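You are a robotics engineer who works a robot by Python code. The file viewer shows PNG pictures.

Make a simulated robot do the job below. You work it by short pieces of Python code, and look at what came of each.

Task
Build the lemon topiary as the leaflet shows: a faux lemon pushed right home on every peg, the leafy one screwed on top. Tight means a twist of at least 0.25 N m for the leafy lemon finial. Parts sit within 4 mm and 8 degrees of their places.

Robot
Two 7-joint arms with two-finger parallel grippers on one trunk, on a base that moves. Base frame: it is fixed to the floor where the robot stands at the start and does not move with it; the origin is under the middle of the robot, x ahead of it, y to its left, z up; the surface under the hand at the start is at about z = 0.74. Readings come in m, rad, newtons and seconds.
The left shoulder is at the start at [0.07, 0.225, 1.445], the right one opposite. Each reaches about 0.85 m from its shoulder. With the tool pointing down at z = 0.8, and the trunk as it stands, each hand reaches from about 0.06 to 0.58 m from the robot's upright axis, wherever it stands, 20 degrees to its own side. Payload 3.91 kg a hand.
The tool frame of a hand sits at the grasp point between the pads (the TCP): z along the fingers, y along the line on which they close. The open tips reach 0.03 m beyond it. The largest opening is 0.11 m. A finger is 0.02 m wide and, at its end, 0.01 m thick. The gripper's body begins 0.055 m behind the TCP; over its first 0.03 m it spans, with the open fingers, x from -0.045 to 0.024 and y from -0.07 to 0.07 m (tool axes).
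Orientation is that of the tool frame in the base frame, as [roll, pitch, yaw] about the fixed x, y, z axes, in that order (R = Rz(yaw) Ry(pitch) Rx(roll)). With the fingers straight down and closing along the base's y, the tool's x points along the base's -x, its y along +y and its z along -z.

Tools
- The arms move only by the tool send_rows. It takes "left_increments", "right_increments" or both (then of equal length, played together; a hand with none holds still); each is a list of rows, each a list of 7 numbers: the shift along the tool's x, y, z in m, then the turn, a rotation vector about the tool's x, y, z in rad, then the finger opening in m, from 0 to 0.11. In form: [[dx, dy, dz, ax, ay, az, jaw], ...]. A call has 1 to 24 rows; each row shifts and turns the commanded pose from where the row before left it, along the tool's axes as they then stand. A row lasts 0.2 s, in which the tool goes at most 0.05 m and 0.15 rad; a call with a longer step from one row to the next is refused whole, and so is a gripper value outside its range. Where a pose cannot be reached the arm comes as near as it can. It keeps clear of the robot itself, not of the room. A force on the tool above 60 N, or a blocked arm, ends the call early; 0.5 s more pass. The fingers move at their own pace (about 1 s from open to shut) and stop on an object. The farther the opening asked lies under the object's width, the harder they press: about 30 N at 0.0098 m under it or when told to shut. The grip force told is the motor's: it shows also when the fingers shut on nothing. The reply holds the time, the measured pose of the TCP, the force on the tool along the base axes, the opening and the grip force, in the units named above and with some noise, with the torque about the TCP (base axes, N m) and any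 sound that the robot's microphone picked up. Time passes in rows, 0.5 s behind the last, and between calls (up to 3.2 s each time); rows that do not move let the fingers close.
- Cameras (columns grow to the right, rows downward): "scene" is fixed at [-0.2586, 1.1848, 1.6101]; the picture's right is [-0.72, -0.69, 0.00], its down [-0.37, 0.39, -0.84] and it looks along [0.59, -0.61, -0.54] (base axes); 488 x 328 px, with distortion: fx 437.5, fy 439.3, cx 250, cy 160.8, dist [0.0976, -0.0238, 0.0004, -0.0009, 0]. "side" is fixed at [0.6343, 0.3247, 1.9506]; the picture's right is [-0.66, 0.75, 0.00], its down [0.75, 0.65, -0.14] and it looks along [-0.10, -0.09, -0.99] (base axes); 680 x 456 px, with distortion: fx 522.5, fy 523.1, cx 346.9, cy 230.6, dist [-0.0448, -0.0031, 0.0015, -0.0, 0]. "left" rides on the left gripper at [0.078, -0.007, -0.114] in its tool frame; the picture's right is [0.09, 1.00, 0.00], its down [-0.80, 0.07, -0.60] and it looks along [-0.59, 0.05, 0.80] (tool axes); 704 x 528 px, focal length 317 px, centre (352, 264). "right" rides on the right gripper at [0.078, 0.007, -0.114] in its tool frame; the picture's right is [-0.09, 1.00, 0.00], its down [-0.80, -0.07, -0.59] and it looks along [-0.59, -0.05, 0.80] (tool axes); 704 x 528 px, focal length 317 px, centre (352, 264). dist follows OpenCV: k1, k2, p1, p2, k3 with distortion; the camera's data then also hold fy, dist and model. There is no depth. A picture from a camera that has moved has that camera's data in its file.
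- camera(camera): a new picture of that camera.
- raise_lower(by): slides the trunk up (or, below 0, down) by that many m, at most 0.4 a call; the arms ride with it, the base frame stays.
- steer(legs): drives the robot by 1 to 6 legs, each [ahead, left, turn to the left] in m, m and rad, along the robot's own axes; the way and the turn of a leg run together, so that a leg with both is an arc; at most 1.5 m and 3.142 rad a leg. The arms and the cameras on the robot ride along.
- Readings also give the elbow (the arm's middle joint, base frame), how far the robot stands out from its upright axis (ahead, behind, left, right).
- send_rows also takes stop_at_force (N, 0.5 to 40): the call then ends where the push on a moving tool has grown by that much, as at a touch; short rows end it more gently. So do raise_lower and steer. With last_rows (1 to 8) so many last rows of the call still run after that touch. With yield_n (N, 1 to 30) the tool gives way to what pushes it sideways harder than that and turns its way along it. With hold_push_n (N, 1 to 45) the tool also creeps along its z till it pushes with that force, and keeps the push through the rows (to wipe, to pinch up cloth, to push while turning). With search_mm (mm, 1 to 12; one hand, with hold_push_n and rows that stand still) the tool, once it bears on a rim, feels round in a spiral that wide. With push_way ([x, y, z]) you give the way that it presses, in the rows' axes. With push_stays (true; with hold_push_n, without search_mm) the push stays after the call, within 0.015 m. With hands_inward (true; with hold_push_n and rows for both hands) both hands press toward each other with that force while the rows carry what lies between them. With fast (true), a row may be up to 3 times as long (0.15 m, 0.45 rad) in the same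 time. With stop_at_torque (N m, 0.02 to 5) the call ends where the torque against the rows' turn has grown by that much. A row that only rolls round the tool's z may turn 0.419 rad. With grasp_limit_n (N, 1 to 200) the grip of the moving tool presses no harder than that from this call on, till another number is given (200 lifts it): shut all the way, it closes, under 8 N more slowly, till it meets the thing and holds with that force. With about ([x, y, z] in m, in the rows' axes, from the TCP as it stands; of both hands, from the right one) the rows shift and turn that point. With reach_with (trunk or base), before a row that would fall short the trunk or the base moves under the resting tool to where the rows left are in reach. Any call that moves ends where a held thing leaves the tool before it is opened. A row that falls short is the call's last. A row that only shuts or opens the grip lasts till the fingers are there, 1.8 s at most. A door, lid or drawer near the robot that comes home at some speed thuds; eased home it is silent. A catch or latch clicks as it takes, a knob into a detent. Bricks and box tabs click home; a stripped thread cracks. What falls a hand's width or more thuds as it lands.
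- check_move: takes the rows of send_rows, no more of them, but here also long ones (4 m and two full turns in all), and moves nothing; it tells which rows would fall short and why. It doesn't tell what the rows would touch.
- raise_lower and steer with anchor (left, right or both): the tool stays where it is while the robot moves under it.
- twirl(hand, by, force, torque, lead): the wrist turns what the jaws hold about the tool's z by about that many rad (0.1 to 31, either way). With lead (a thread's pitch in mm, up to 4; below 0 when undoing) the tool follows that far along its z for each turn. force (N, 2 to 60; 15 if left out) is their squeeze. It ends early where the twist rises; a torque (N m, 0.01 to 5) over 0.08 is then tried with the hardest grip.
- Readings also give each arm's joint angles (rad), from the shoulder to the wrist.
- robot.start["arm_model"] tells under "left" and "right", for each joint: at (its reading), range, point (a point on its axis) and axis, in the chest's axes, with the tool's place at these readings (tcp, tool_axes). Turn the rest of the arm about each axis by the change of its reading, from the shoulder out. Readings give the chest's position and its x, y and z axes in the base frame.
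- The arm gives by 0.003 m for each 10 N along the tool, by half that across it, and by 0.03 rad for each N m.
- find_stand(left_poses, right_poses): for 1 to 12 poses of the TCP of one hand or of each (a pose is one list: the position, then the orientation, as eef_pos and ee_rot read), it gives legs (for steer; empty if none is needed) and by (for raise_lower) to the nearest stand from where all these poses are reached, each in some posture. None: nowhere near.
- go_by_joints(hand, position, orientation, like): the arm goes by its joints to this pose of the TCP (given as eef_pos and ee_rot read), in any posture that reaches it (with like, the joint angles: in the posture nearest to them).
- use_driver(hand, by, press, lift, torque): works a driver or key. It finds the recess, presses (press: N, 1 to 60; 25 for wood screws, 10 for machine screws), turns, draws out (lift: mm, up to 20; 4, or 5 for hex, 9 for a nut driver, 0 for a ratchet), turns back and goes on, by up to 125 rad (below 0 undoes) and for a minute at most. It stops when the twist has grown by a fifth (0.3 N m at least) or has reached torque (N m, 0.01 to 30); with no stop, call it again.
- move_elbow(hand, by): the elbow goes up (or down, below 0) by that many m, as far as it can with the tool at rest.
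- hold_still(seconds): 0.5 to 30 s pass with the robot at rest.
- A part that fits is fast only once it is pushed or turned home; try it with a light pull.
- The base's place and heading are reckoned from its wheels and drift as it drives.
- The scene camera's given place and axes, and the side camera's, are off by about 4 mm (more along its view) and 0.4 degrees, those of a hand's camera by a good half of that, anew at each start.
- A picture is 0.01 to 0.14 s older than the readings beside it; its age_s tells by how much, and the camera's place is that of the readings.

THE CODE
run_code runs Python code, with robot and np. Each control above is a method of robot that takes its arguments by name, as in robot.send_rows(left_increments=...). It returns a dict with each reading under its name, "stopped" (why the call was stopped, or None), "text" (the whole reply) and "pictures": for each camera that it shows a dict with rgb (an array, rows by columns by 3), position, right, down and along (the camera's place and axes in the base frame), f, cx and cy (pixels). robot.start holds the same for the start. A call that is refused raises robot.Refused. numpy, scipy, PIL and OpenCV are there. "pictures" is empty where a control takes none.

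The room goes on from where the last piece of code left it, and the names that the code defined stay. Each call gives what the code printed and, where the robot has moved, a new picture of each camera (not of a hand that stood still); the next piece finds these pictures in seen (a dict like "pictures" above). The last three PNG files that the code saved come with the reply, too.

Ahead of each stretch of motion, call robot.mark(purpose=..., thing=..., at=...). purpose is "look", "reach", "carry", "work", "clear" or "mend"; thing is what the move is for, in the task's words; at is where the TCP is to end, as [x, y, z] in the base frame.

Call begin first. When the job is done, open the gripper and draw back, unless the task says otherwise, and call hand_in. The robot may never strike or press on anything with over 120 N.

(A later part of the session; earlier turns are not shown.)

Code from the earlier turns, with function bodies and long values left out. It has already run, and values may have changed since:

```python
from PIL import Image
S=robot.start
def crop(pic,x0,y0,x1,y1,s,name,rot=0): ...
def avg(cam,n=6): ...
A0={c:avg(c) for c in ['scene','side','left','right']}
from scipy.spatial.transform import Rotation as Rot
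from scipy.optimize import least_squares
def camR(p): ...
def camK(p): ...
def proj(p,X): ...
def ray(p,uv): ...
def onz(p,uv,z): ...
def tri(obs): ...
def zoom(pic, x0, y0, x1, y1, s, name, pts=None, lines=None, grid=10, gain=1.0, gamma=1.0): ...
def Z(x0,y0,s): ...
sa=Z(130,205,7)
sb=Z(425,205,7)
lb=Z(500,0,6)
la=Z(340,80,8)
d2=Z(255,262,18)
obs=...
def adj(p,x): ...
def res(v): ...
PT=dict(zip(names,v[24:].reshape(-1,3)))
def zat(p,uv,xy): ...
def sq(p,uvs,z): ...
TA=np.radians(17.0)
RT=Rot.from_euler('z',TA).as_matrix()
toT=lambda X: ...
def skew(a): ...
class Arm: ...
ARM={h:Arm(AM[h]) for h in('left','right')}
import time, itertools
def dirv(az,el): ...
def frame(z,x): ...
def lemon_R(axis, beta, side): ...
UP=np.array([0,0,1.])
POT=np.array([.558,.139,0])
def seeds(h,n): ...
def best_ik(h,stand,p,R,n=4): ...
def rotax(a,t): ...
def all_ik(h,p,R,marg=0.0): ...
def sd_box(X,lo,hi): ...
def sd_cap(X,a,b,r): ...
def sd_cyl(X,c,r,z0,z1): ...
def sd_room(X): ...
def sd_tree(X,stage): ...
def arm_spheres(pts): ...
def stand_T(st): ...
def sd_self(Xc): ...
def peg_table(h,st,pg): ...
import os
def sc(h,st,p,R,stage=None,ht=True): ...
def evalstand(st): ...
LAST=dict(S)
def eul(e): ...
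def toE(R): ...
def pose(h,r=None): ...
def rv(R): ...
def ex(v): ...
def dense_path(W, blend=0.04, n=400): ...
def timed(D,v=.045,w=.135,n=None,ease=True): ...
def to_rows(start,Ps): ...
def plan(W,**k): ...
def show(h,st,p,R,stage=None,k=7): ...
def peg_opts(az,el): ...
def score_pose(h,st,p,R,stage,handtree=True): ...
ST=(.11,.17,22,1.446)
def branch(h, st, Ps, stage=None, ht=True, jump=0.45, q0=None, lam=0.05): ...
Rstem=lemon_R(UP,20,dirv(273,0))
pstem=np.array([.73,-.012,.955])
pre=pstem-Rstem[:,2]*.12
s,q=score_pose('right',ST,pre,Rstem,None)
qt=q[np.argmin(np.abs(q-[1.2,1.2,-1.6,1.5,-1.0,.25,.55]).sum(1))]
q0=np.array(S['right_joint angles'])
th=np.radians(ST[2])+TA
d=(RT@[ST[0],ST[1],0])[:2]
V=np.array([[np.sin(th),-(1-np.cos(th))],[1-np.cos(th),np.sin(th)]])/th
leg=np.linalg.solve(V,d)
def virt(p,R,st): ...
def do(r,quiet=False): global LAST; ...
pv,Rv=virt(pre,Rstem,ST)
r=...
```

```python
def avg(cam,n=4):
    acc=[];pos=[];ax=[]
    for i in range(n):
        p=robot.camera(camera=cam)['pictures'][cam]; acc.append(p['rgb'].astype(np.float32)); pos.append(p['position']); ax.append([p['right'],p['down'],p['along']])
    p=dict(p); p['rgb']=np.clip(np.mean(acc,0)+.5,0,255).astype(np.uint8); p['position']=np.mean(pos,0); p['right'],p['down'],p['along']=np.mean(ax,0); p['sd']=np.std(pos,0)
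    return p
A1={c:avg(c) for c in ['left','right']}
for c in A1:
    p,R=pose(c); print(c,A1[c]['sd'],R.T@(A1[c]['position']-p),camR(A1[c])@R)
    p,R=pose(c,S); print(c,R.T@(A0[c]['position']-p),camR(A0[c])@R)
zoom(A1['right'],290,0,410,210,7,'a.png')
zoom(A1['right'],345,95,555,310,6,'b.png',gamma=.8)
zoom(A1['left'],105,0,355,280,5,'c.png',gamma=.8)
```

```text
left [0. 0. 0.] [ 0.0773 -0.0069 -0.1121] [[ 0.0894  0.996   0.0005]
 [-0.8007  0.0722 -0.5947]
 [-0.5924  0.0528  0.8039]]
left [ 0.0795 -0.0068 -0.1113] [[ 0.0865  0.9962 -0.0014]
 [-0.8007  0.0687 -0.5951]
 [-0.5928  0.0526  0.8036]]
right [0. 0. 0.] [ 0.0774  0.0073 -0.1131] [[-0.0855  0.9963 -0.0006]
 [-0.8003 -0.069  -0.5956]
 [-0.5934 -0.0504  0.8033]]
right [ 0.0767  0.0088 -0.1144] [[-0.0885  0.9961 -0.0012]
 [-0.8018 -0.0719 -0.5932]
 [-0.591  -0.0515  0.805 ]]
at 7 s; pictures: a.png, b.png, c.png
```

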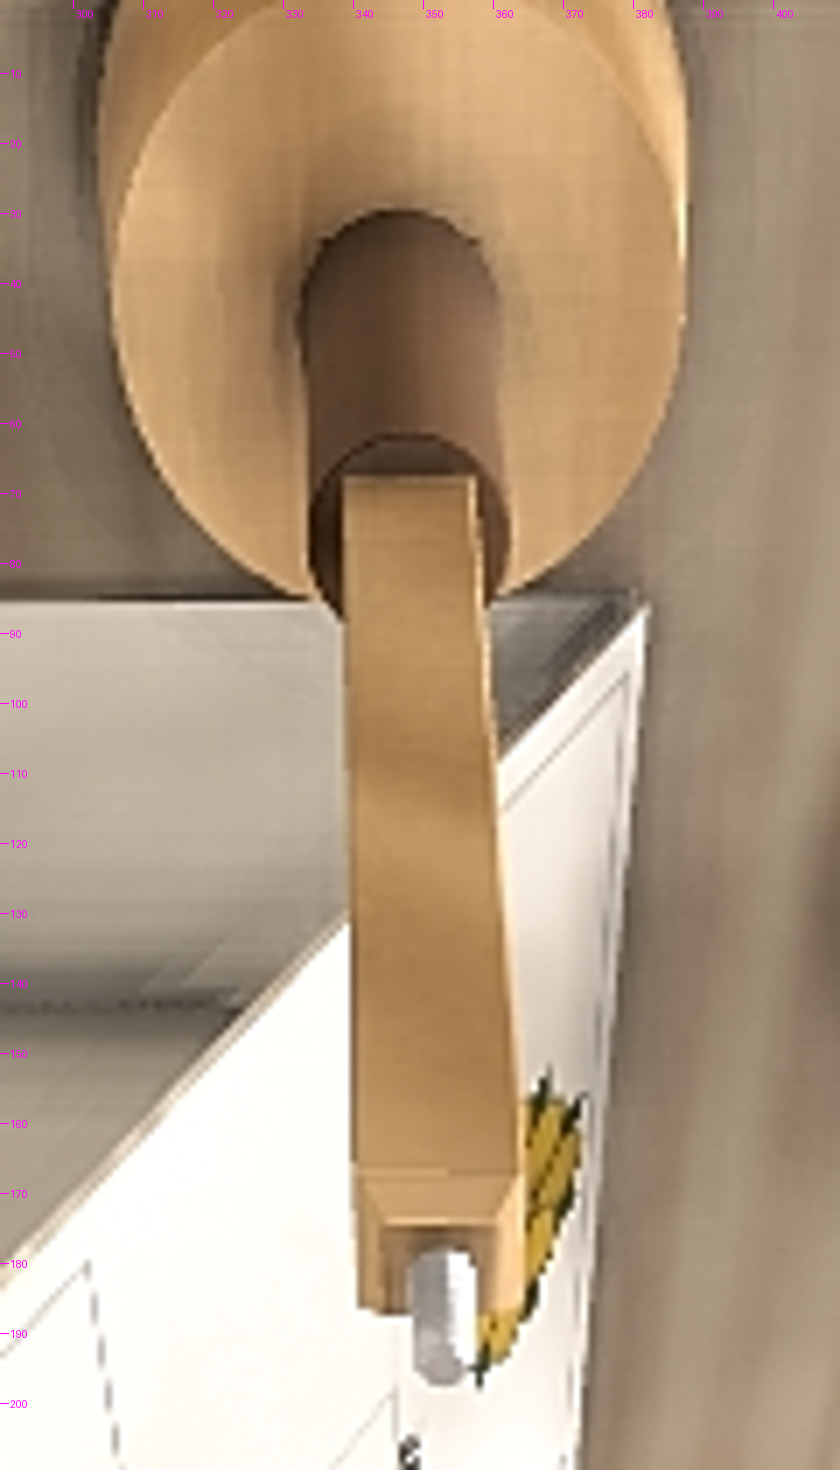

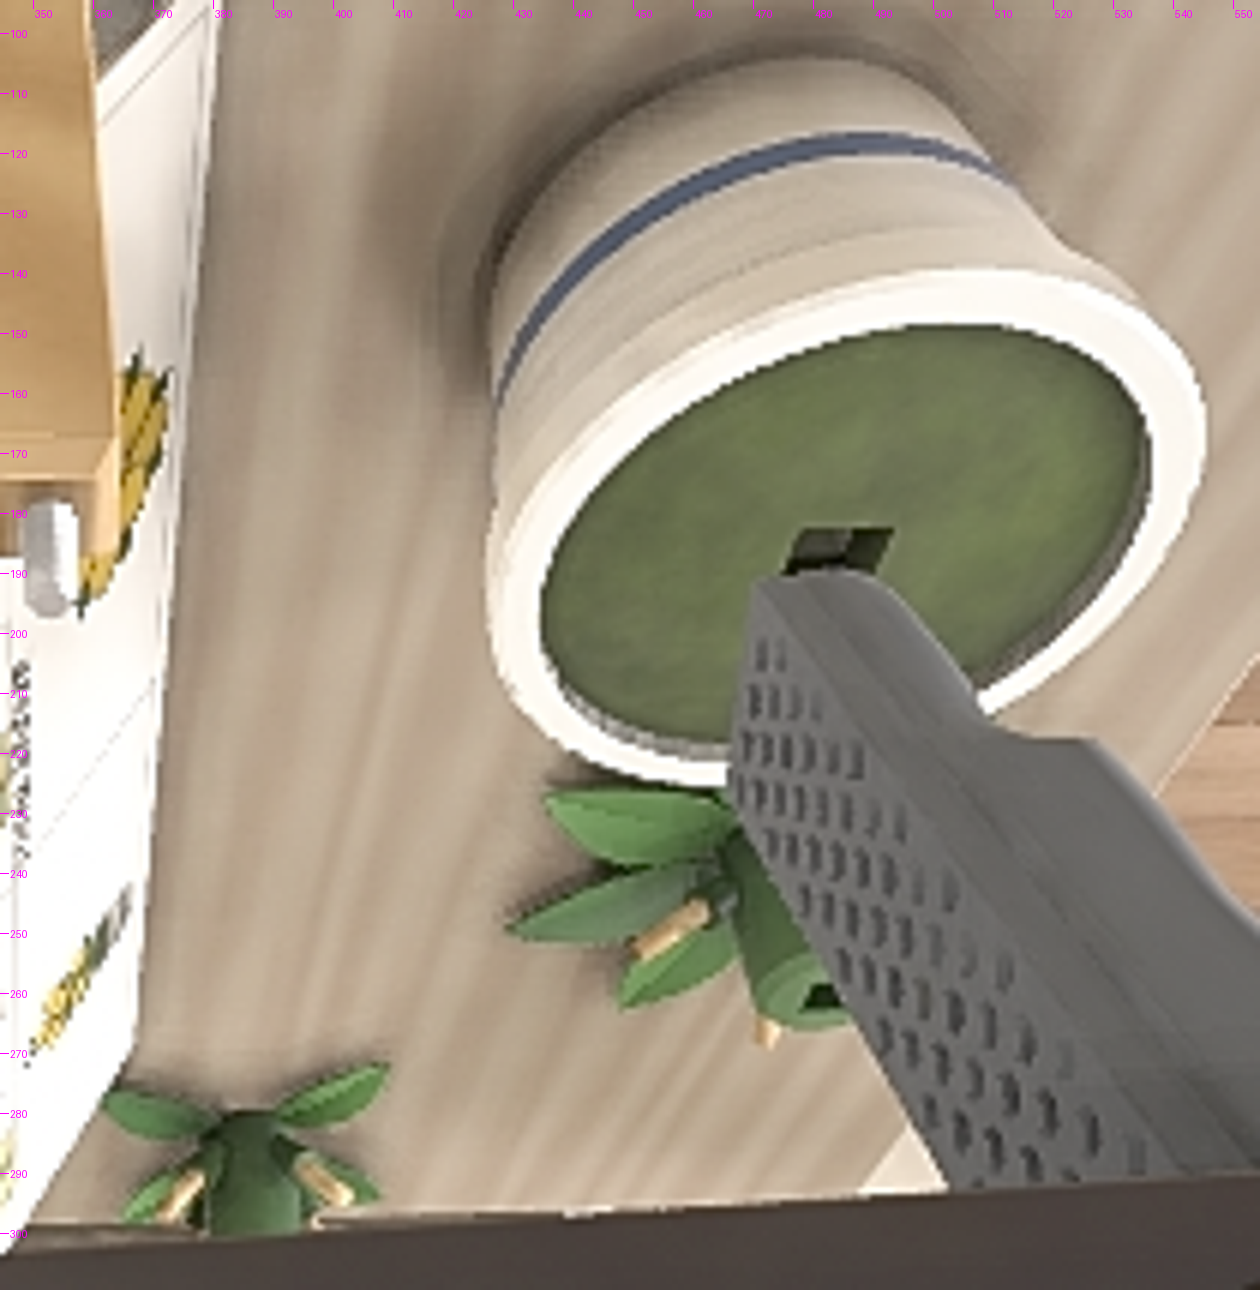

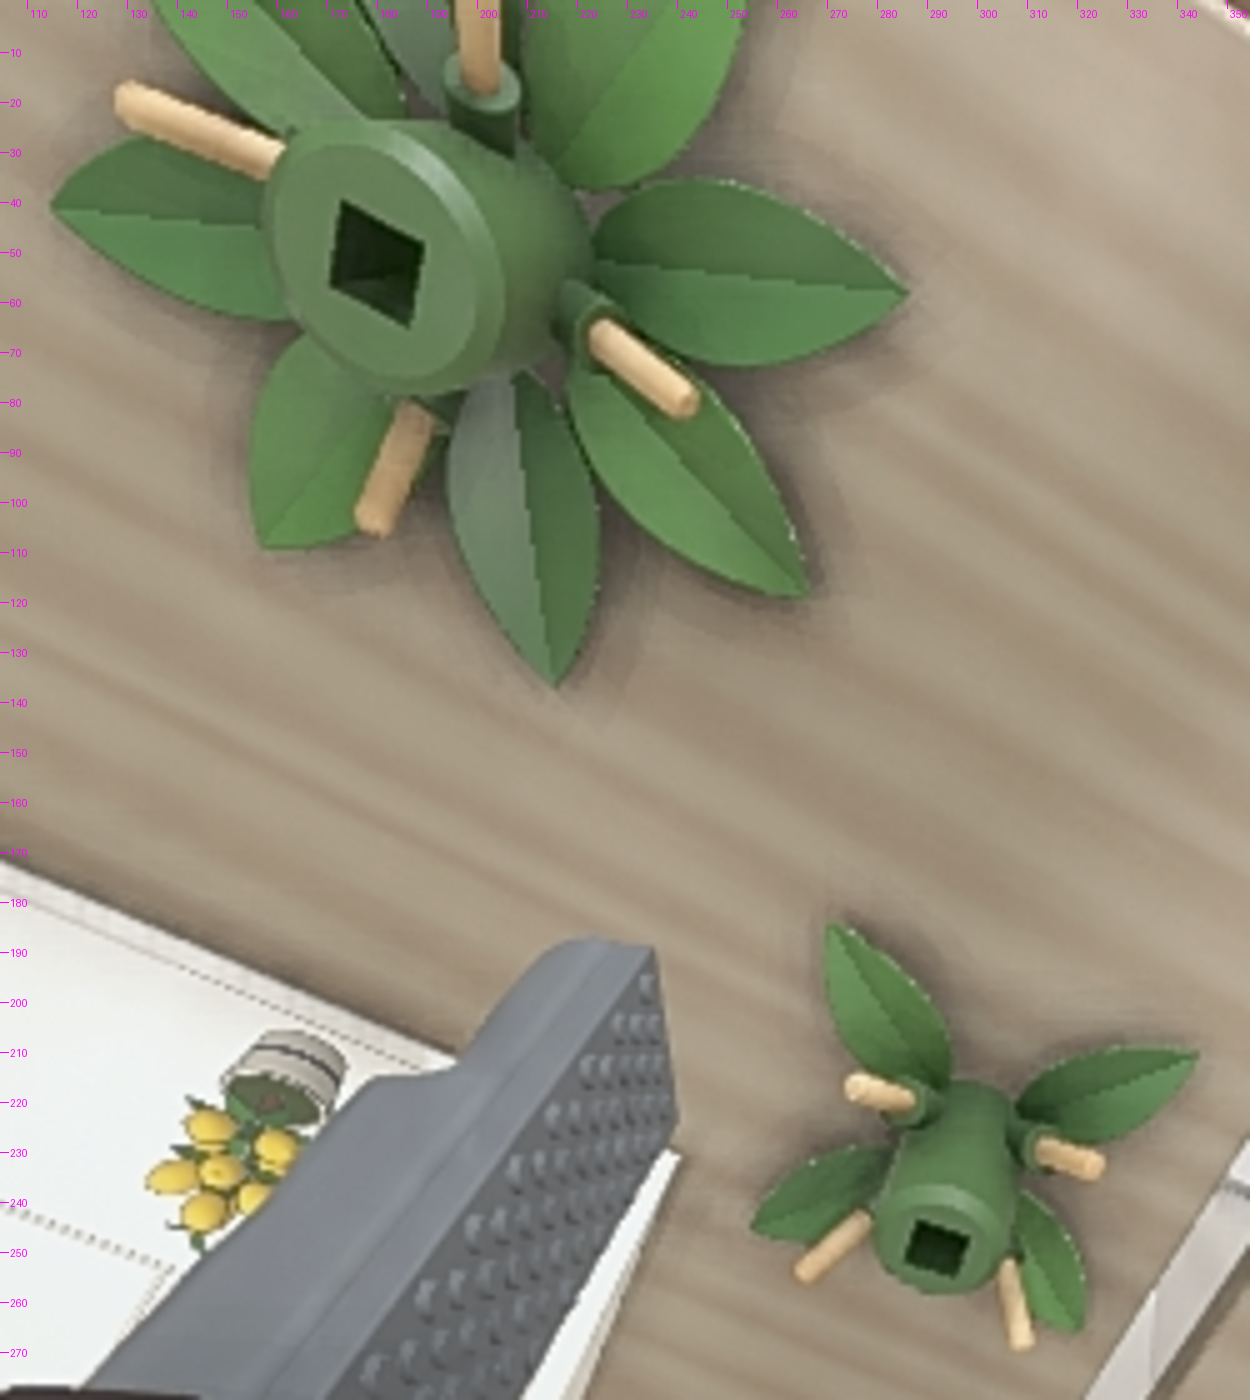

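```python
def multi(items,name):
    ims=[]
    for it in items:
        zoom(*it[:6],'_t.png',**(it[6] if len(it)>6 else {})); ims.append(Image.open('_t.png').copy())
    os.remove('_t.png')
    W=sum(i.width for i in ims);H=max(i.height for i in ims);o=Image.new('RGB',(W,H));x=0
    for i in ims:o.paste(i,(x,0));x+=i.width
    o.save(name)
multi([(A1['right'],210,200,270,260,12),(A1['right'],450,180,510,240,12)],'a.png')
multi([(A1['left'],200,175,260,235,12),(A1['left'],440,195,500,255,12)],'b.png')
zoom(A1['left'],0,120,200,380,5,'c.png',grid=0)
```

```text
at 7 s; pictures: a.png, b.png, c.png
```

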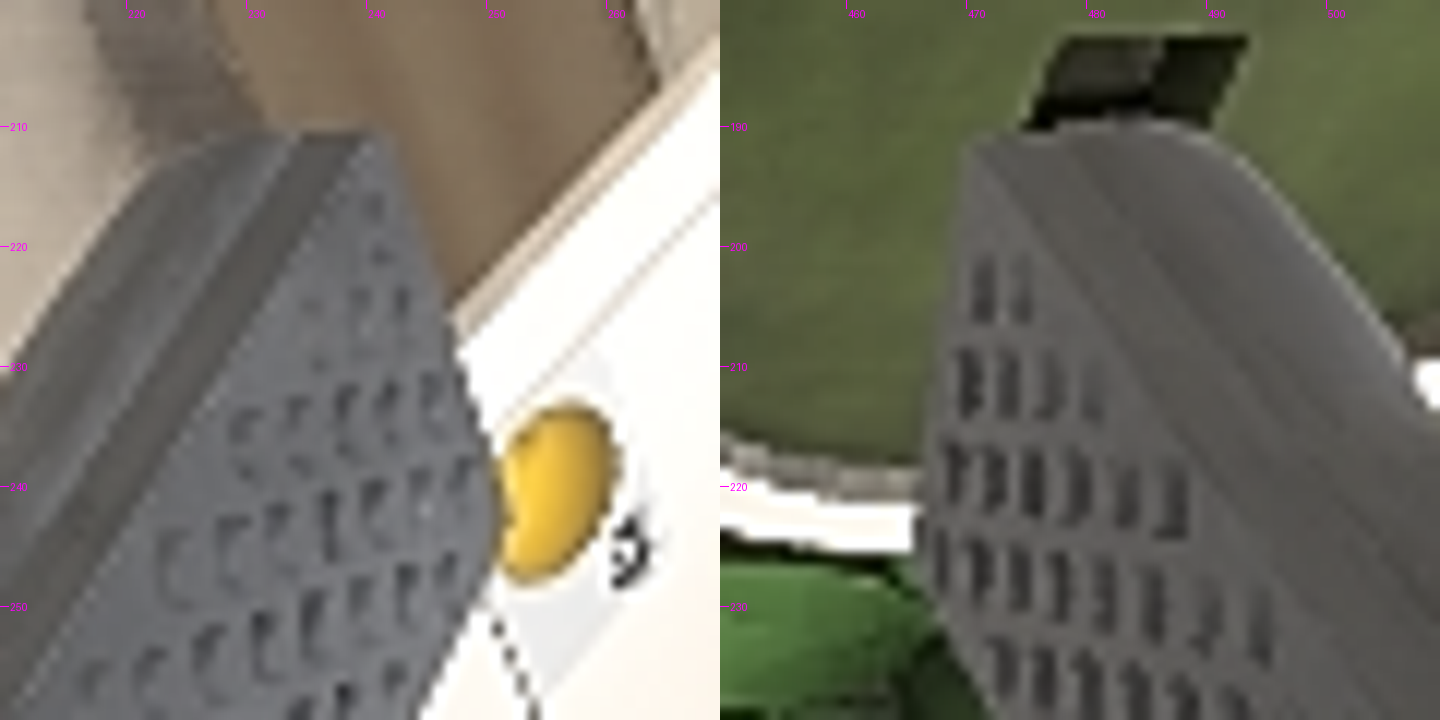

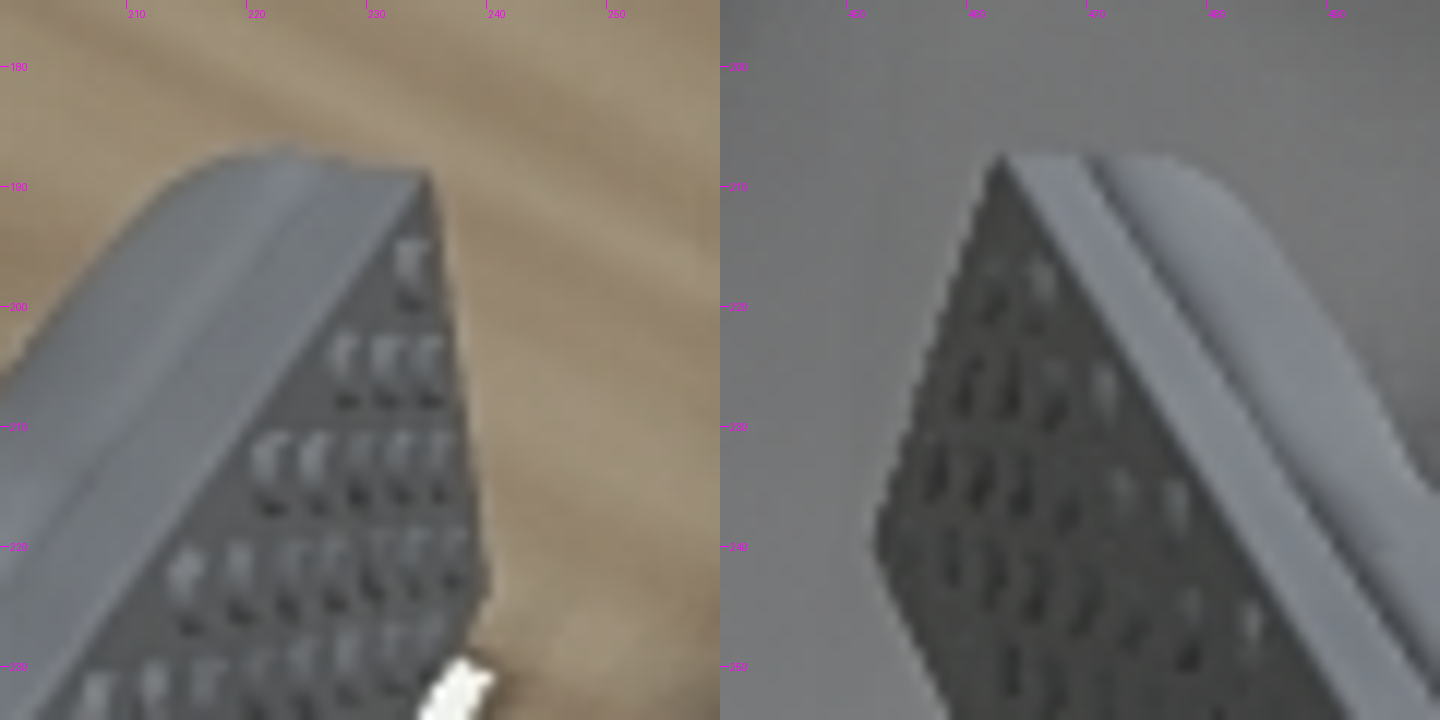

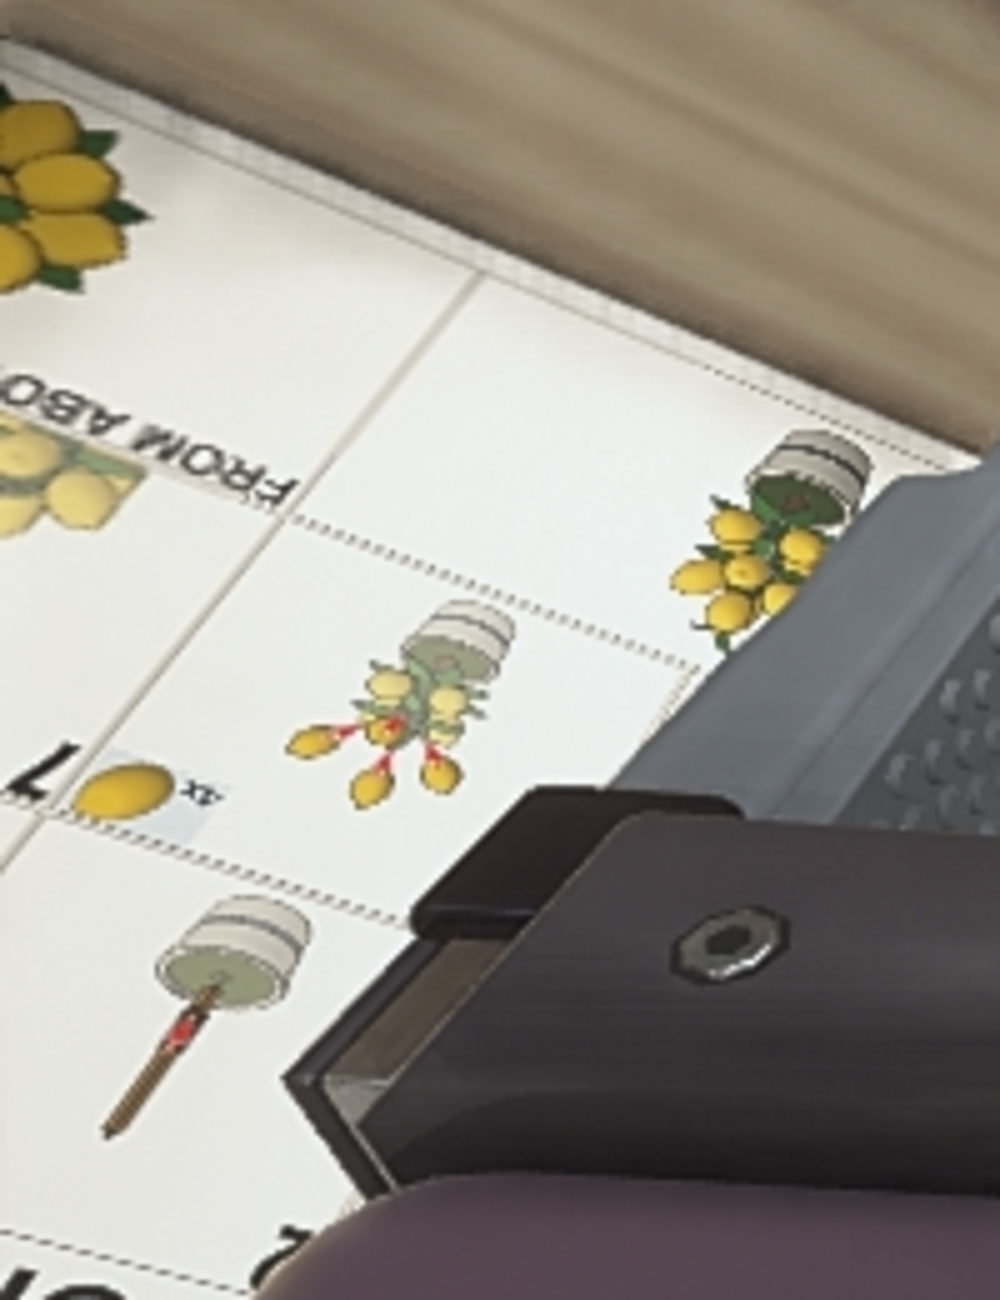

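```python
def nominal_mount(h):
    s=1 if h=='left' else -1; Rz=Rot.from_euler('z',-5*s,degrees=True).as_matrix(); a=np.radians(36.45)
    M=np.array([[0,1,0],[-np.cos(a),0,-np.sin(a)],[-np.sin(a),0,np.cos(a)]])@Rz.T
    return Rz@np.array([.0783,0,-.1138]),M
MNT={h:nominal_mount(h) for h in('left','right')}; print(MNT)
class Model:
    def __init__(s): s.v={};s.pr={};s.obs=[];s.extra=[]
    def par(s,n,v,sig=None,mean=None):
        s.v[n]=np.atleast_1d(np.array(v,float))
        if sig is not None: s.pr[n]=(s.v[n].copy() if mean is None else np.array(mean,float),np.broadcast_to(np.array(sig,float),s.v[n].shape))
    def cam(s,view,v=None):
        v=v or s.v; name,pic,st=view
        if pic=='tool': pos,M=MNT[name]; q=dict(f=317.3,cx=352.,cy=264.)
        else: pos,M=np.array(pic['position']),camR(pic); q=dict(pic)
        e=v['cam_'+name]; pos=pos+M.T@e[:3]; M=(M.T@ex(e[3:])).T
        if pic!='tool':
            pos=pos@RT; M=M@RT
            if st is not None:
                o=v[st]; Rz=ex([0,0,o[2]]); c=np.array([.11,.17,0]); pos=Rz@(pos-c)+c+[o[0],o[1],0]; M=M@Rz.T
        q['position']=pos; q['right'],q['down'],q['along']=M
        return q
    def add(s,view,fn,uv,sig=.5,tag=''): s.obs.append((view,fn,np.array(uv,float),sig,tag))
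    def resid(s,v):
        cache={};r=[]
        for view,fn,uv,sig,tag in s.obs:
            k=id(view)
            if k not in cache: cache[k]=s.cam(view,v)
            r.append((proj(cache[k],fn(v))[0]-uv)/sig)
        for f in s.extra: r.append(np.atleast_1d(f(v)))
        n=sum(len(x) for x in r)
        for k,(m,sg) in s.pr.items(): r.append((v[k]-m)/sg)
        return np.concatenate(r)
    def solve(s,free=None):
        ks=free or list(s.v); sz=[len(s.v[k]) for k in ks]; ix=np.r_[0,np.cumsum(sz)]
        def un(x): return {**s.v,**{k:x[ix[i]:ix[i+1]] for i,k in enumerate(ks)}}
        sol=least_squares(lambda x:s.resid(un(x)),np.concatenate([s.v[k] for k in ks]),loss='soft_l1',f_scale=1.5,x_scale='jac',max_nfev=25)
        s.v=un(sol.x); sd=np.sqrt(np.diag(np.linalg.pinv(sol.jac.T@sol.jac))); s.sd={k:sd[ix[i]:ix[i+1]] for i,k in enumerate(ks)}
    def report(s,thr=1.2):
        e=[]
        for view,fn,uv,sig,tag in s.obs:
            d=proj(s.cam(view),fn(s.v))[0]-uv; e.append(np.linalg.norm(d))
            if e[-1]>thr: print('  res',view[0],tag,np.round(d,1))
        print('  rms',np.sqrt(np.mean(np.square(e))))
M=Model()
for c,sg in dict(scene=(.004,.006),side=(.004,.006),left=(.0016,.003),right=(.0016,.003)).items(): M.par('cam_'+c,np.zeros(6),[sg[0]]*3+[sg[1]]*3)
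M.par('odo0',[0,0,0],[.006,.006,.012])
V0={c:(c,A0[c],'odo0') for c in A0}; V1={c:(c,A1[c],None) for c in A1}; VT={h:(h,'tool',None) for h in MNT}
M.par('zt',[.744],.004)
M.par('B',[.4754,.3642,np.radians(.5)]); M.par('S',[.6474,.5546,np.radians(-39)])
# shape: height, hole half side, peg tip r,z, peg base r,z, leaf r,z (z below the top)
M.par('Bs',[.063,.0084,.0587,.0205,.033,.036,.098,.058]); M.par('Ss',[.066,.0084,.051,.0137,.031,.037,.0825,.0615])
M.pr['Bs']=(M.v['Bs'].copy(),np.array([.003]+[.05]*7)); M.pr['Ss']=(M.v['Ss'].copy(),np.array([.003]+[.05]*7))
def colpt(n,kind,k=0):
    def f(v):
        c=v[n];s=v[n+'s']; top=np.array([c[0],c[1],v['zt'][0]+s[0]])
        a=lambda t:np.array([np.cos(c[2]+t),np.sin(c[2]+t),0])
        if kind=='hole': return top
        if kind=='corner': return top+a(k*np.pi/2+(np.pi/4 if n=='B' else 0))*s[1]*2**.5
        if kind=='tip': return top+a(k*np.pi/2)*s[2]-UP*s[3]
        if kind=='base': return top+a(k*np.pi/2)*s[4]-UP*s[5]
        if kind=='leaf': return top+a(np.radians(-67.5+45*k) if n=='B' else k*np.pi/2)*s[6]-UP*s[7]
    return f
def fn_of(n):
    if n[:2] in('B_','S_'):
        c=n[0];t=n[2:]
        if t=='hole': return colpt(c,'hole')
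        if t[0]=='l': return colpt(c,'leaf',int(t[1]))
        k={'+x':0,'+y':1,'-x':2,'-y':3}.get(t[1:]); k=int(t[1]) if k is None else k
        return colpt(c,{'p':'tip','b':'base','c':'corner'}[t[0]],k)
    if n=='pothole': return lambda v:v['pot'][:3]
    if n[:4]=='potc': return lambda v:v['pot'][:3]+v['pot'][4]*2**.5*np.array([np.cos(v['pot'][3]+np.pi/4+int(n[4])*np.pi/2),np.sin(v['pot'][3]+np.pi/4+int(n[4])*np.pi/2),0])
    if n=='screw': return lambda v:np.r_[v['stem'][:2],v['stem'][3]]
    if n not in M.v: M.par(n,toT(PT[n]))
    return lambda v:v[n]
M.par('pot',[.558,.1394,.8423,0,.0103]); M.par('stem',[.7304,-.0118,np.radians(3),.997,.854,.981,.985,.008,.0055])
for n,o in obs.items():
    for c,uv in o.items(): M.add(V0[c],fn_of(n),uv,.7 if n[:3] in('lem','tra','lea','scr') else .5,n)
def addm(view,d,sig=.5):
    for n,uv in d.items(): M.add(view,fn_of(n),uv,sig,n)
addm(V0['left'],dict(potc2=la(544,604),potc1=la(695,574),potc0=la(703,714),potc3=la(555,745),B_c2=lb(783,68),B_c1=lb(899,36),B_c0=lb(864,165),B_c3=lb(756,191)))
addm(V0['left'],{'B_b-y':lb(482,163)}); addm(V0['side'],{'B_b-y':sb(288,312),'S_b3':sb(680,1003),'S_b1':sb(775,1178)},.8);addm(V0['scene'],{'B_b-x':sa(1047,266),'S_b1':sa(256,428),'S_b3':sa(420,376)},.8)
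ra=Z(290,0,7);rb=Z(345,95,6);l1=Z(105,0,5)
addm(V1['right'],{'leafletB':ra(648,605),'screw':ra(444,1365),'potc3':rb(803,528),'potc2':rb(894,527),'leafletA':rb(133,1045),'B_l0':rb(545,797),'B_l1':rb(505,931),'B_l2':rb(620,1005),'B_p+x':rb(640,948),'S_l3':rb(390,1067),'S_l0':rb(103,1100),'S_p0':rb(168,1212),'S_p3':rb(346,1195)})
addm(V1['left'],{'B_c2':l1(342,198),'B_c1':l1(426,244),'B_c0':l1(410,329),'B_c3':l1(328,285),'B_p-y':l1(126,98),'B_p+x':l1(374,520),'B_p+y':l1(684,402),'B_b+y':l1(603,333),'B_b-x':l1(482,88),
 'B_l0':l1(50,207),'B_l1':l1(262,548),'B_l2':l1(555,690),'B_l3':l1(808,594),'B_l4':l1(908,292),'S_c3':l1(915,1219),'S_c2':l1(971,1235),'S_c1':l1(960,1277),'S_c0':l1(905,1262),
 'S_p3':l1(857,1087),'S_b3':l1(910,1100),'S_p2':l1(1093,1165),'S_b2':l1(1040,1151),'S_p0':l1(805,1272),'S_p1':l1(1021,1340),'S_l3':l1(830,924),'S_l2':l1(1199,1054),'S_l1':l1(1080,1331),'S_l0':l1(750,1226),'leafletA':l1(681,1157)})
def stempt(sx,sy,iz,ih):
    def f(v):
        s=v['stem']; return np.r_[s[:2],s[iz]]+ex([0,0,s[2]])@[sx*s[ih],sy*s[ih],0]
    return f
for a,uv in [((1,-1,4,7),ra(344,476)),((-1,-1,4,7),ra(474,477)),((1,-1,5,7),ra(356,1168)),((-1,-1,5,7),ra(519,1170)),((1,-1,6,8),ra(381,1224)),((-1,-1,6,8),ra(494,1223)),((1,1,5,7),ra(359,1308))]: M.add(V1['right'],stempt(*a),uv,.5,'stem')
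M.add(V0['side'],stempt(-1,1,4,7),d2(485,460),.6,'stem');M.add(V0['side'],stempt(1,1,4,7),d2(432,595),.6,'stem')
M.par('fing',[.010,.055,.03],[.001,.0005,.0015])
fg=lambda sx,sy:(lambda v:v['fing']*[sx,sy,1])
z1,z2,z3,z4=Z(210,200,12),Z(450-60,180,12),Z(200,175,12),Z(440-60,195,12)
for h,a,uv in [('right',(1,-1),z1(382,130)),('right',(-1,-1),z1(508,555)),('right',(1,1),z2(968,140)),('right',(-1,1),z2(910,565)),('left',(1,-1),z3(429,172)),('left',(-1,-1),z3(493,590)),('left',(1,1),z4(1001,154)),('left',(-1,1),z4(870,548))]:
    M.add(VT[h],fg(*a),uv,.5 if a[0]>0 else 1.2,'finger')
t0=time.time();M.solve();M.report();print(time.time()-t0)
for k in M.v:
    if k[:3] not in('lea','tra'): print(k,M.v[k],M.sd[k])
```

```text
{'left': (array([ 0.078 , -0.0068, -0.1138]), array([[ 0.0872,  0.9962,  0.    ],
       [-0.8013,  0.0701, -0.5941],
       [-0.5919,  0.0518,  0.8044]])), 'right': (array([ 0.078 ,  0.0068, -0.1138]), array([[-0.0872,  0.9962,  0.    ],
       [-0.8013, -0.0701, -0.5941],
       [-0.5919, -0.0518,  0.8044]]))}
  res scene screw [ 0.7 -1.3]
  res left B_b-y [-0.9  1.3]
  res right B_l0 [ 34.9 -19.2]
  res right B_l1 [  6.7 -21.3]
  res right B_l2 [-19.1 -11. ]
  res right B_p+x [-0.   1.4]
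  res right S_l0 [-0.6 -1.3]
  res left B_b+y [-1.4  0.1]
  res right finger [ 0.4 -2.1]
  res right finger [-0.9  0.9]
  res left finger [-1.4  0. ]
  res left finger [-1.6  1. ]
  res left finger [-2.1 -0.1]
  res left finger [-1.9  0.5]
  rms 4.153180245587312
44.495537519454956
cam_scene [-0.0025 -0.0003 -0.0022  0.0026 -0.0024 -0.0061] [0.0032 0.0029 0.003  0.0022 0.0023 0.0031]
cam_side [ 0.0045 -0.0001  0.0001  0.0008  0.0051 -0.0006] [0.0036 0.0029 0.0019 0.0025 0.0029 0.002 ]
cam_left [ 0.0027  0.0015 -0.0002 -0.0022 -0.0028 -0.0005] [0.0006 0.0007 0.0011 0.0019 0.0014 0.0013]
cam_right [-0.0002  0.0006  0.0008  0.0021 -0.007   0.0004] [0.0004 0.0007 0.001  0.0018 0.0016 0.0015]
odo0 [-0.0005  0.0018  0.0083] [0.0008 0.0015 0.002 ]
zt [0.7427] [0.0021]
B [0.4745 0.3705 0.0173] [0.0006 0.0007 0.0021]
S [ 0.6451  0.5624 -0.6721] [0.0008 0.0007 0.0033]
Bs [0.063  0.0083 0.0586 0.0214 0.0329 0.037  0.0986 0.0575] [0.002  0.0001 0.0003 0.0006 0.0004 0.0012 0.0003 0.0005]
Ss [0.0645 0.0081 0.0501 0.0151 0.0303 0.0375 0.0825 0.0611] [0.002  0.0003 0.0003 0.0009 0.0006 0.0014 0.0003 0.0008]
pot [ 0.5592  0.1458  0.8406 -0.0148  0.0103] [0.0006 0.0009 0.0011 0.0196 0.0002]
stem [ 0.7321 -0.0037 -0.0084  0.9999  0.8529  0.9832  0.9872  0.0078  0.0052] [0.0003 0.0011 0.0181 0.0013 0.0022 0.0014 0.0014 0.0002 0.0002]
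lem0 [ 0.6964 -0.1395  0.8171] [0.0015 0.0017 0.0027]
lem1 [ 0.7011 -0.2216  0.8146] [0.0016 0.0012 0.0022]
lem2 [ 0.7029 -0.2996  0.8156] [0.0017 0.0013 0.0024]
fing [0.0099 0.0562 0.0304] [0.0002 0.0005 0.0012]
at 7 s; pictures: none, as the robot has not moved
```

```python
def camR(p):
    if '_M' in p: return p['_M']
    Mx=np.array([p['right'],p['down'],p['along']],float); u,s,vt=np.linalg.svd(Mx); return u@vt
def ex(v):
    v=np.asarray(v,float);t=np.sqrt(v@v)
    if t<1e-12: return np.eye(3)
    K=skew(v/t); return np.eye(3)+np.sin(t)*K+(1-np.cos(t))*(K@K)
class Spy(dict):
    def __init__(s,d): super().__init__(d); s.used=set()
    def __getitem__(s,k): s.used.add(k); return super().__getitem__(k)
_cam=Model.cam
def cam2(s,view,v=None):
    q=_cam(s,view,v); q['_M']=np.array([q['right'],q['down'],q['along']]); return q
Model.cam=cam2
def solve2(s,free=None,iters=8):
    ks=free or list(s.v); sz=[len(s.v[k]) for k in ks]; ix=np.r_[0,np.cumsum(sz)]
    blocks=[]; byv={}
    for o in s.obs: byv.setdefault(id(o[0]),[]).append(o)
    for L in byv.values():
        def f(v,L=L): return ((proj(s.cam(L[0][0],v),[o[1](v) for o in L])-[o[2] for o in L])/np.array([o[3] for o in L])[:,None]).ravel()
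        blocks.append((f,True))
    for f in s.extra: blocks.append((lambda v,f=f:np.atleast_1d(f(v)),True))
    for k,(m,sg) in s.pr.items(): blocks.append((lambda v,k=k,m=m,sg=sg:(v[k]-m)/sg,False))
    deps=[]
    for f,_ in blocks: sp=Spy(s.v); f(sp); deps.append(sp.used)
    for it in range(iters):
        H=np.zeros((ix[-1],)*2); g=np.zeros(ix[-1])
        for (f,rob),dp in zip(blocks,deps):
            if not dp&set(ks): continue
            r=f(s.v); J=np.zeros((len(r),ix[-1]))
            for i,k in enumerate(ks):
                if k in dp:
                    for j in range(sz[i]):
                        x=s.v[k].copy(); x[j]+=1e-6; J[:,ix[i]+j]=(f({**s.v,k:x})-r)/1e-6
            w=1/np.sqrt(1+(r/1.5)**2) if rob else np.ones(len(r))
            H+=J.T@(J*w[:,None]); g+=J.T@(r*w)
        dx=-np.linalg.solve(H+np.eye(len(g))*1e-3,g)
        for i,k in enumerate(ks): s.v[k]=s.v[k]+dx[ix[i]:ix[i+1]]
        if np.abs(dx).max()<5e-5: break
    sd=np.sqrt(np.diag(np.linalg.pinv(H))); s.sd={**getattr(s,'sd',{}),**{k:sd[ix[i]:ix[i+1]] for i,k in enumerate(ks)}}
Model.solve=solve2
M.obs=[(o[0],fn_of('B_l%d'%(int(o[4][3])+1)),o[2],o[3],o[4]+'+') if (o[0] is V1['right'] and o[4][:3]=='B_l') else o for o in M.obs]
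for h in('left','right'): M.pr['cam_'+h]=(np.zeros(6),np.array([.0022]*3+[.004]*3))
def showM(ks=None):
    for k in ks or M.v:
        if ks or k[:3] not in('lea','tra','lem'): print(k,M.v[k],M.sd[k])
t0=time.time();M.solve();M.report();print(time.time()-t0);showM()
print(toT(pose('right')[0]), LAST['chest position'])
```

```text
res left B_b-y [-0.9  1.1]
  res right S_l0 [-0.6 -1.8]
  res left B_b+y [-1.4  0.1]
  res right finger [ 0.7 -1.9]
  res left finger [0.  1.3]
  rms 0.5472781653375188
1.103255271911621
cam_scene [-0.0021 -0.0002  0.0004  0.004  -0.0023 -0.0017] [0.0029 0.0028 0.0027 0.0021 0.0021 0.0027]
cam_side [ 0.0034 -0.0001  0.0014  0.0008  0.0045  0.0021] [0.0029 0.0028 0.0019 0.0024 0.0024 0.0019]
cam_left [ 0.002   0.0013  0.0004 -0.005  -0.0049  0.0011] [0.0003 0.0007 0.001  0.0018 0.0013 0.0012]
cam_right [-0.0004  0.0004  0.0016 -0.0003 -0.0078  0.0015] [0.0003 0.0007 0.001  0.0016 0.0012 0.0015]
odo0 [-0.0007  0.0029  0.0099] [0.0007 0.0014 0.0018]
zt [0.7427] [0.0021]
B [0.4756 0.3703 0.0144] [0.0005 0.0006 0.0019]
S [ 0.6462  0.5616 -0.6742] [0.0007 0.0005 0.0031]
Bs [0.0631 0.0082 0.0585 0.0212 0.0328 0.037  0.0985 0.0578] [0.0019 0.0001 0.0002 0.0005 0.0004 0.001  0.0002 0.0005]
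Ss [0.0652 0.0081 0.05   0.0148 0.0303 0.0374 0.0823 0.0609] [0.0019 0.0003 0.0003 0.0008 0.0006 0.0012 0.0003 0.0008]
pot [ 0.5598  0.1462  0.8415 -0.008   0.0102] [0.0005 0.0008 0.0011 0.0182 0.0002]
stem [ 0.7324 -0.0033 -0.0114  1.0002  0.8544  0.9835  0.9875  0.0078  0.0051] [0.0002 0.001  0.0167 0.0013 0.0019 0.0013 0.0013 0.0001 0.0002]
fing [0.0099 0.0559 0.0297] [0.0002 0.0003 0.0011]
[ 0.7336 -0.0352  1.0676] [0.0583, 0.1973, 1.4467]
at 7 s; pictures: none, as the robot has not moved
```

```python
LOG=[]
def tcp_of(h,pic):
    pos,Mm=MNT[h]; R=camR(pic).T@Mm; p=np.array(pic['position'])-R@pos
    return p@RT,RT.T@R
def cur(h): return tcp_of(h,robot.camera(camera=h)['pictures'][h])
def poseT(h,r=None):
    p,R=pose(h,r); return p@RT,RT.T@R
JAW={'left':.11,'right':.11}
def brief(r,hs):
    print('t',r.get('clock'),'stopped:',r['stopped'])
    for h in hs:
        p,R=poseT(h,r); pc,Rc=cur(h); LOG.append((h,p-pc,rv(R@Rc.T)))
        print(' ',h,'cam-TCP',pc,'read-cam',np.round((p-pc)*1e3,1),np.round(rv(R@Rc.T)*1e3,0),'F(T)',np.round(np.array(r[h+'_wrist_force'])@RT,1),'Tq',np.round(np.array(r[h+'_wrist_torque'])@RT,2),'open',r[h+'_opening'],'grip',r[h+'_finger_force'],'q',np.round(r[h+'_joint angles'],2))
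    known=set(S)|{'pictures'}
    for k in r:
        if k not in known: print('  *',k,':',r[k])
    print('  chest z',r['chest position'][2])
def mark(purpose,thing,pT): robot.mark(purpose=purpose,thing=thing,at=[float(x) for x in RT@np.array(pT)])
def run(h,rows,check=True,**k):
    if check:
        c=robot.check_move(**{h+'_increments':rows})
        if 'fall short' in c['text'] and 'no row' not in c['text'].lower(): print('NOT RUN:',c['text']); return None
    r=do(robot.send_rows(**{h+'_increments':rows},**k),True); JAW[h]=rows[-1][6]; brief(r,[h]); return r
def move(h,W,dry=False,kw={},**k):
    c=cur(h); W=[(c[0],c[1],JAW[h])]+[(np.array(w[0],float),)+tuple(w[1:]) for w in W]
    rows,Ps=plan(W,**k)
    if dry: print(len(rows),robot.check_move(**{h+'_increments':rows[:24]})['text']); return rows,Ps
    assert len(rows)<=24,len(rows)
    return run(h,rows,**kw)
yaw=np.degrees(M.v['stem'][2])
Rstem=lemon_R(UP,20,dirv(270+yaw,0)); pstem=np.r_[M.v['stem'][:2],.953]
print(cur('right'))
rows,Ps=move('right',[(pstem-Rstem[:,2]*.07,Rstem,.05),(pstem,Rstem,.036)],dry=True,v=.03)
mark('reach','stem',pstem)
r=move('right',[(pstem-Rstem[:,2]*.07,Rstem,.05),(pstem,Rstem,.036)],v=.03)
```

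```text
(array([ 0.7329, -0.0343,  1.0673]), array([[ 0.0722, -0.997 , -0.0265],
       [-0.937 , -0.0769,  0.3408],
       [-0.3418,  0.0002, -0.9398]]))
6 every row is in reach
t 9.3 stopped: None
  right cam-TCP [ 0.7323 -0.0065  0.9557] read-cam [ 0.7 -1.2 -0.3] [-1. -0.  0.] F(T) [-0.1 -0.3  0.7] Tq [-0.01 -0.02 -0.07] open 0.0362 grip 0.1 q [ 1.02  1.03 -1.57  1.1  -0.86  0.27  0.5 ]
  * right joints allow a turn about the tool's z of : [2.793, -4.014]
  chest z 1.4457
at 9 s; pictures: scene, right, side
```

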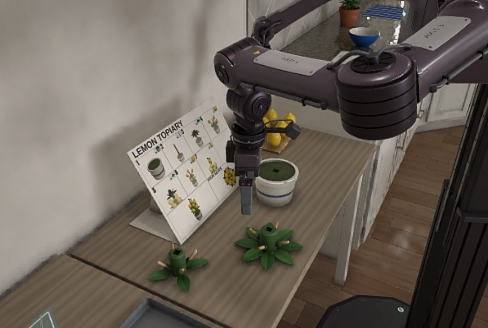

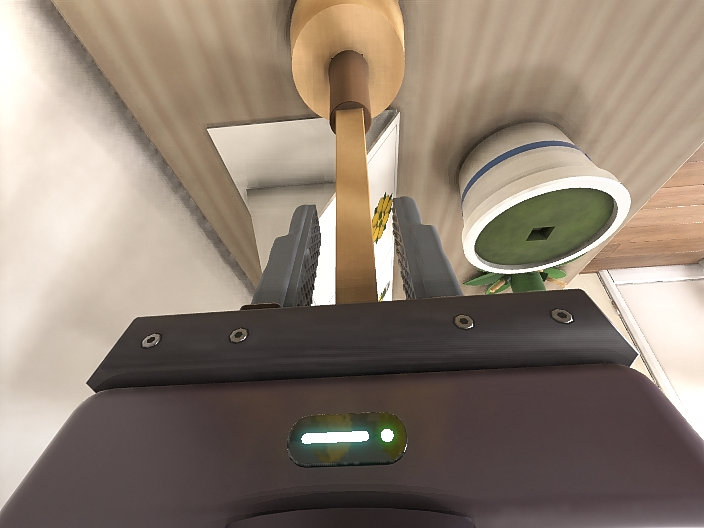

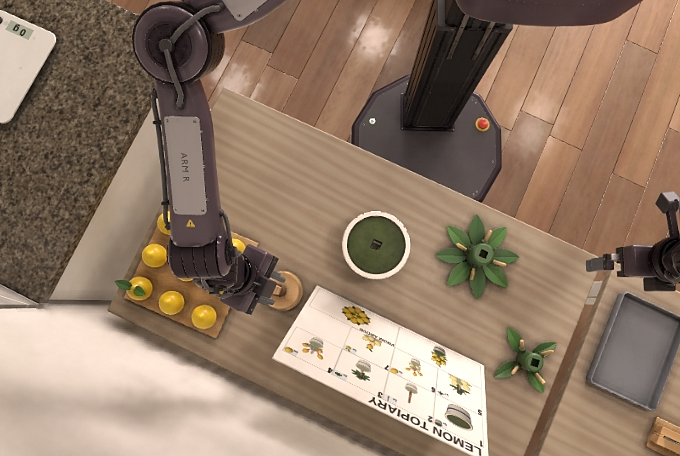

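```python
A2=avg('right'); V2=('right',A2,None); print(tcp_of('right',A2), tcp_of('right',seen['right'])[0], tcp_of('right',r['pictures']['right'])[0], poseT('right')[0])
c=M.cam(V2)
def stemlines(v):
    L=[[stempt(sx,sy,4,7)(v),stempt(sx,sy,5,7)(v)] for sx in(-1,1) for sy in(-1,1)]
    L.append([stempt(sx,sy,4,7)(v) for sx,sy in((1,1),(1,-1),(-1,-1),(-1,1),(1,1))]); return L
pl=[proj(c,[fn_of('potc%d'%(k%4))(M.v) for k in range(5)])]
zoom(A2,280,0,430,310,4.5,'a.png',lines=[proj(c,l) for l in stemlines(M.v)])
zoom(A2,505,210,575,260,14,'b.png',pts=pl[0],gamma=.6)
```

```text
Traceback (most recent call last):
  File "code29", line 2, in <module>
    A2=avg('right'); V2=('right',A2,None); print(tcp_of('right',A2), tcp_of('right',seen['right'])[0], tcp_of('right',r['pictures']['right'])[0], poseT('right')[0])
                                                                                                                      ~~~~~~~~~~~~~^^^^^^^^^
KeyError: 'right'
at 9 s; pictures: none, as the robot has not moved
```

```python
print(r['pictures'].keys(), tcp_of('right',A2), tcp_of('right',seen['right'])[0], poseT('right')[0])
c=M.cam(V2)
def stemlines(v):
    L=[[stempt(sx,sy,4,7)(v),stempt(sx,sy,5,7)(v)] for sx in(-1,1) for sy in(-1,1)]
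    L.append([stempt(sx,sy,4,7)(v) for sx,sy in((1,1),(1,-1),(-1,-1),(-1,1),(1,1))]); return L
pl=[proj(c,[fn_of('potc%d'%(k%4))(M.v) for k in range(5)])]
zoom(A2,280,0,430,310,4.5,'a.png',lines=[proj(c,l) for l in stemlines(M.v)])
zoom(A2,505,210,575,260,14,'b.png',pts=pl[0],gamma=.6)
print(r['text'])
```

```text
dict_keys([]) (array([ 0.7323, -0.0065,  0.9557]), array([[-0.0114, -0.9999,  0.0056],
       [-0.9391,  0.0126,  0.3434],
       [-0.3435, -0.0013, -0.9392]])) [ 0.7323 -0.0065  0.9557] [ 0.733  -0.0077  0.9554]
clock: 9.3
left_eef_pos: [0.2617, 0.655, 1.0819]
left_ee_rot: [3.141, -0.002, -2.439]
left_wrist_force: [0.8, -0.6, 0.3]
left_wrist_torque: [-0.01, -0.03, 0.0]
left_opening: 0.11
left_finger_force: 0.0
left_joint angles: [1.253, 0.852, -1.477, 1.738, -1.457, -0.23, 2.435]
left_elbow: [-0.0209, 0.7012, 1.3823]
right_eef_pos: [0.7032, 0.2069, 0.9554]
right_ee_rot: [-3.14, 0.35, -1.286]
right_wrist_force: [0.0, -0.3, 0.7]
right_wrist_torque: [0.0, -0.02, -0.07]
right_opening: 0.0362
right_finger_force: 0.1
right_joint angles: [1.025, 1.028, -1.567, 1.098, -0.86, 0.271, 0.496]
right_elbow: [0.5232, -0.0264, 1.3585]
right joints allow a turn about the tool's z of: [2.793, -4.014]
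trunk travel left (down, up): [-0.942, -0.002]
robot x, y, heading: [0.0527, 0.1958, 0.704]
stands out: [0.558, 0.265, 0.507, 0.539]
chest position: [0.0584, 0.1962, 1.4457]
chest axes: [[0.7635, 0.6458, -0.0039], [-0.6458, 0.7635, 0.0009], [0.0035, 0.0018, 1.0]]
at 9 s; pictures: a.png, b.png
```

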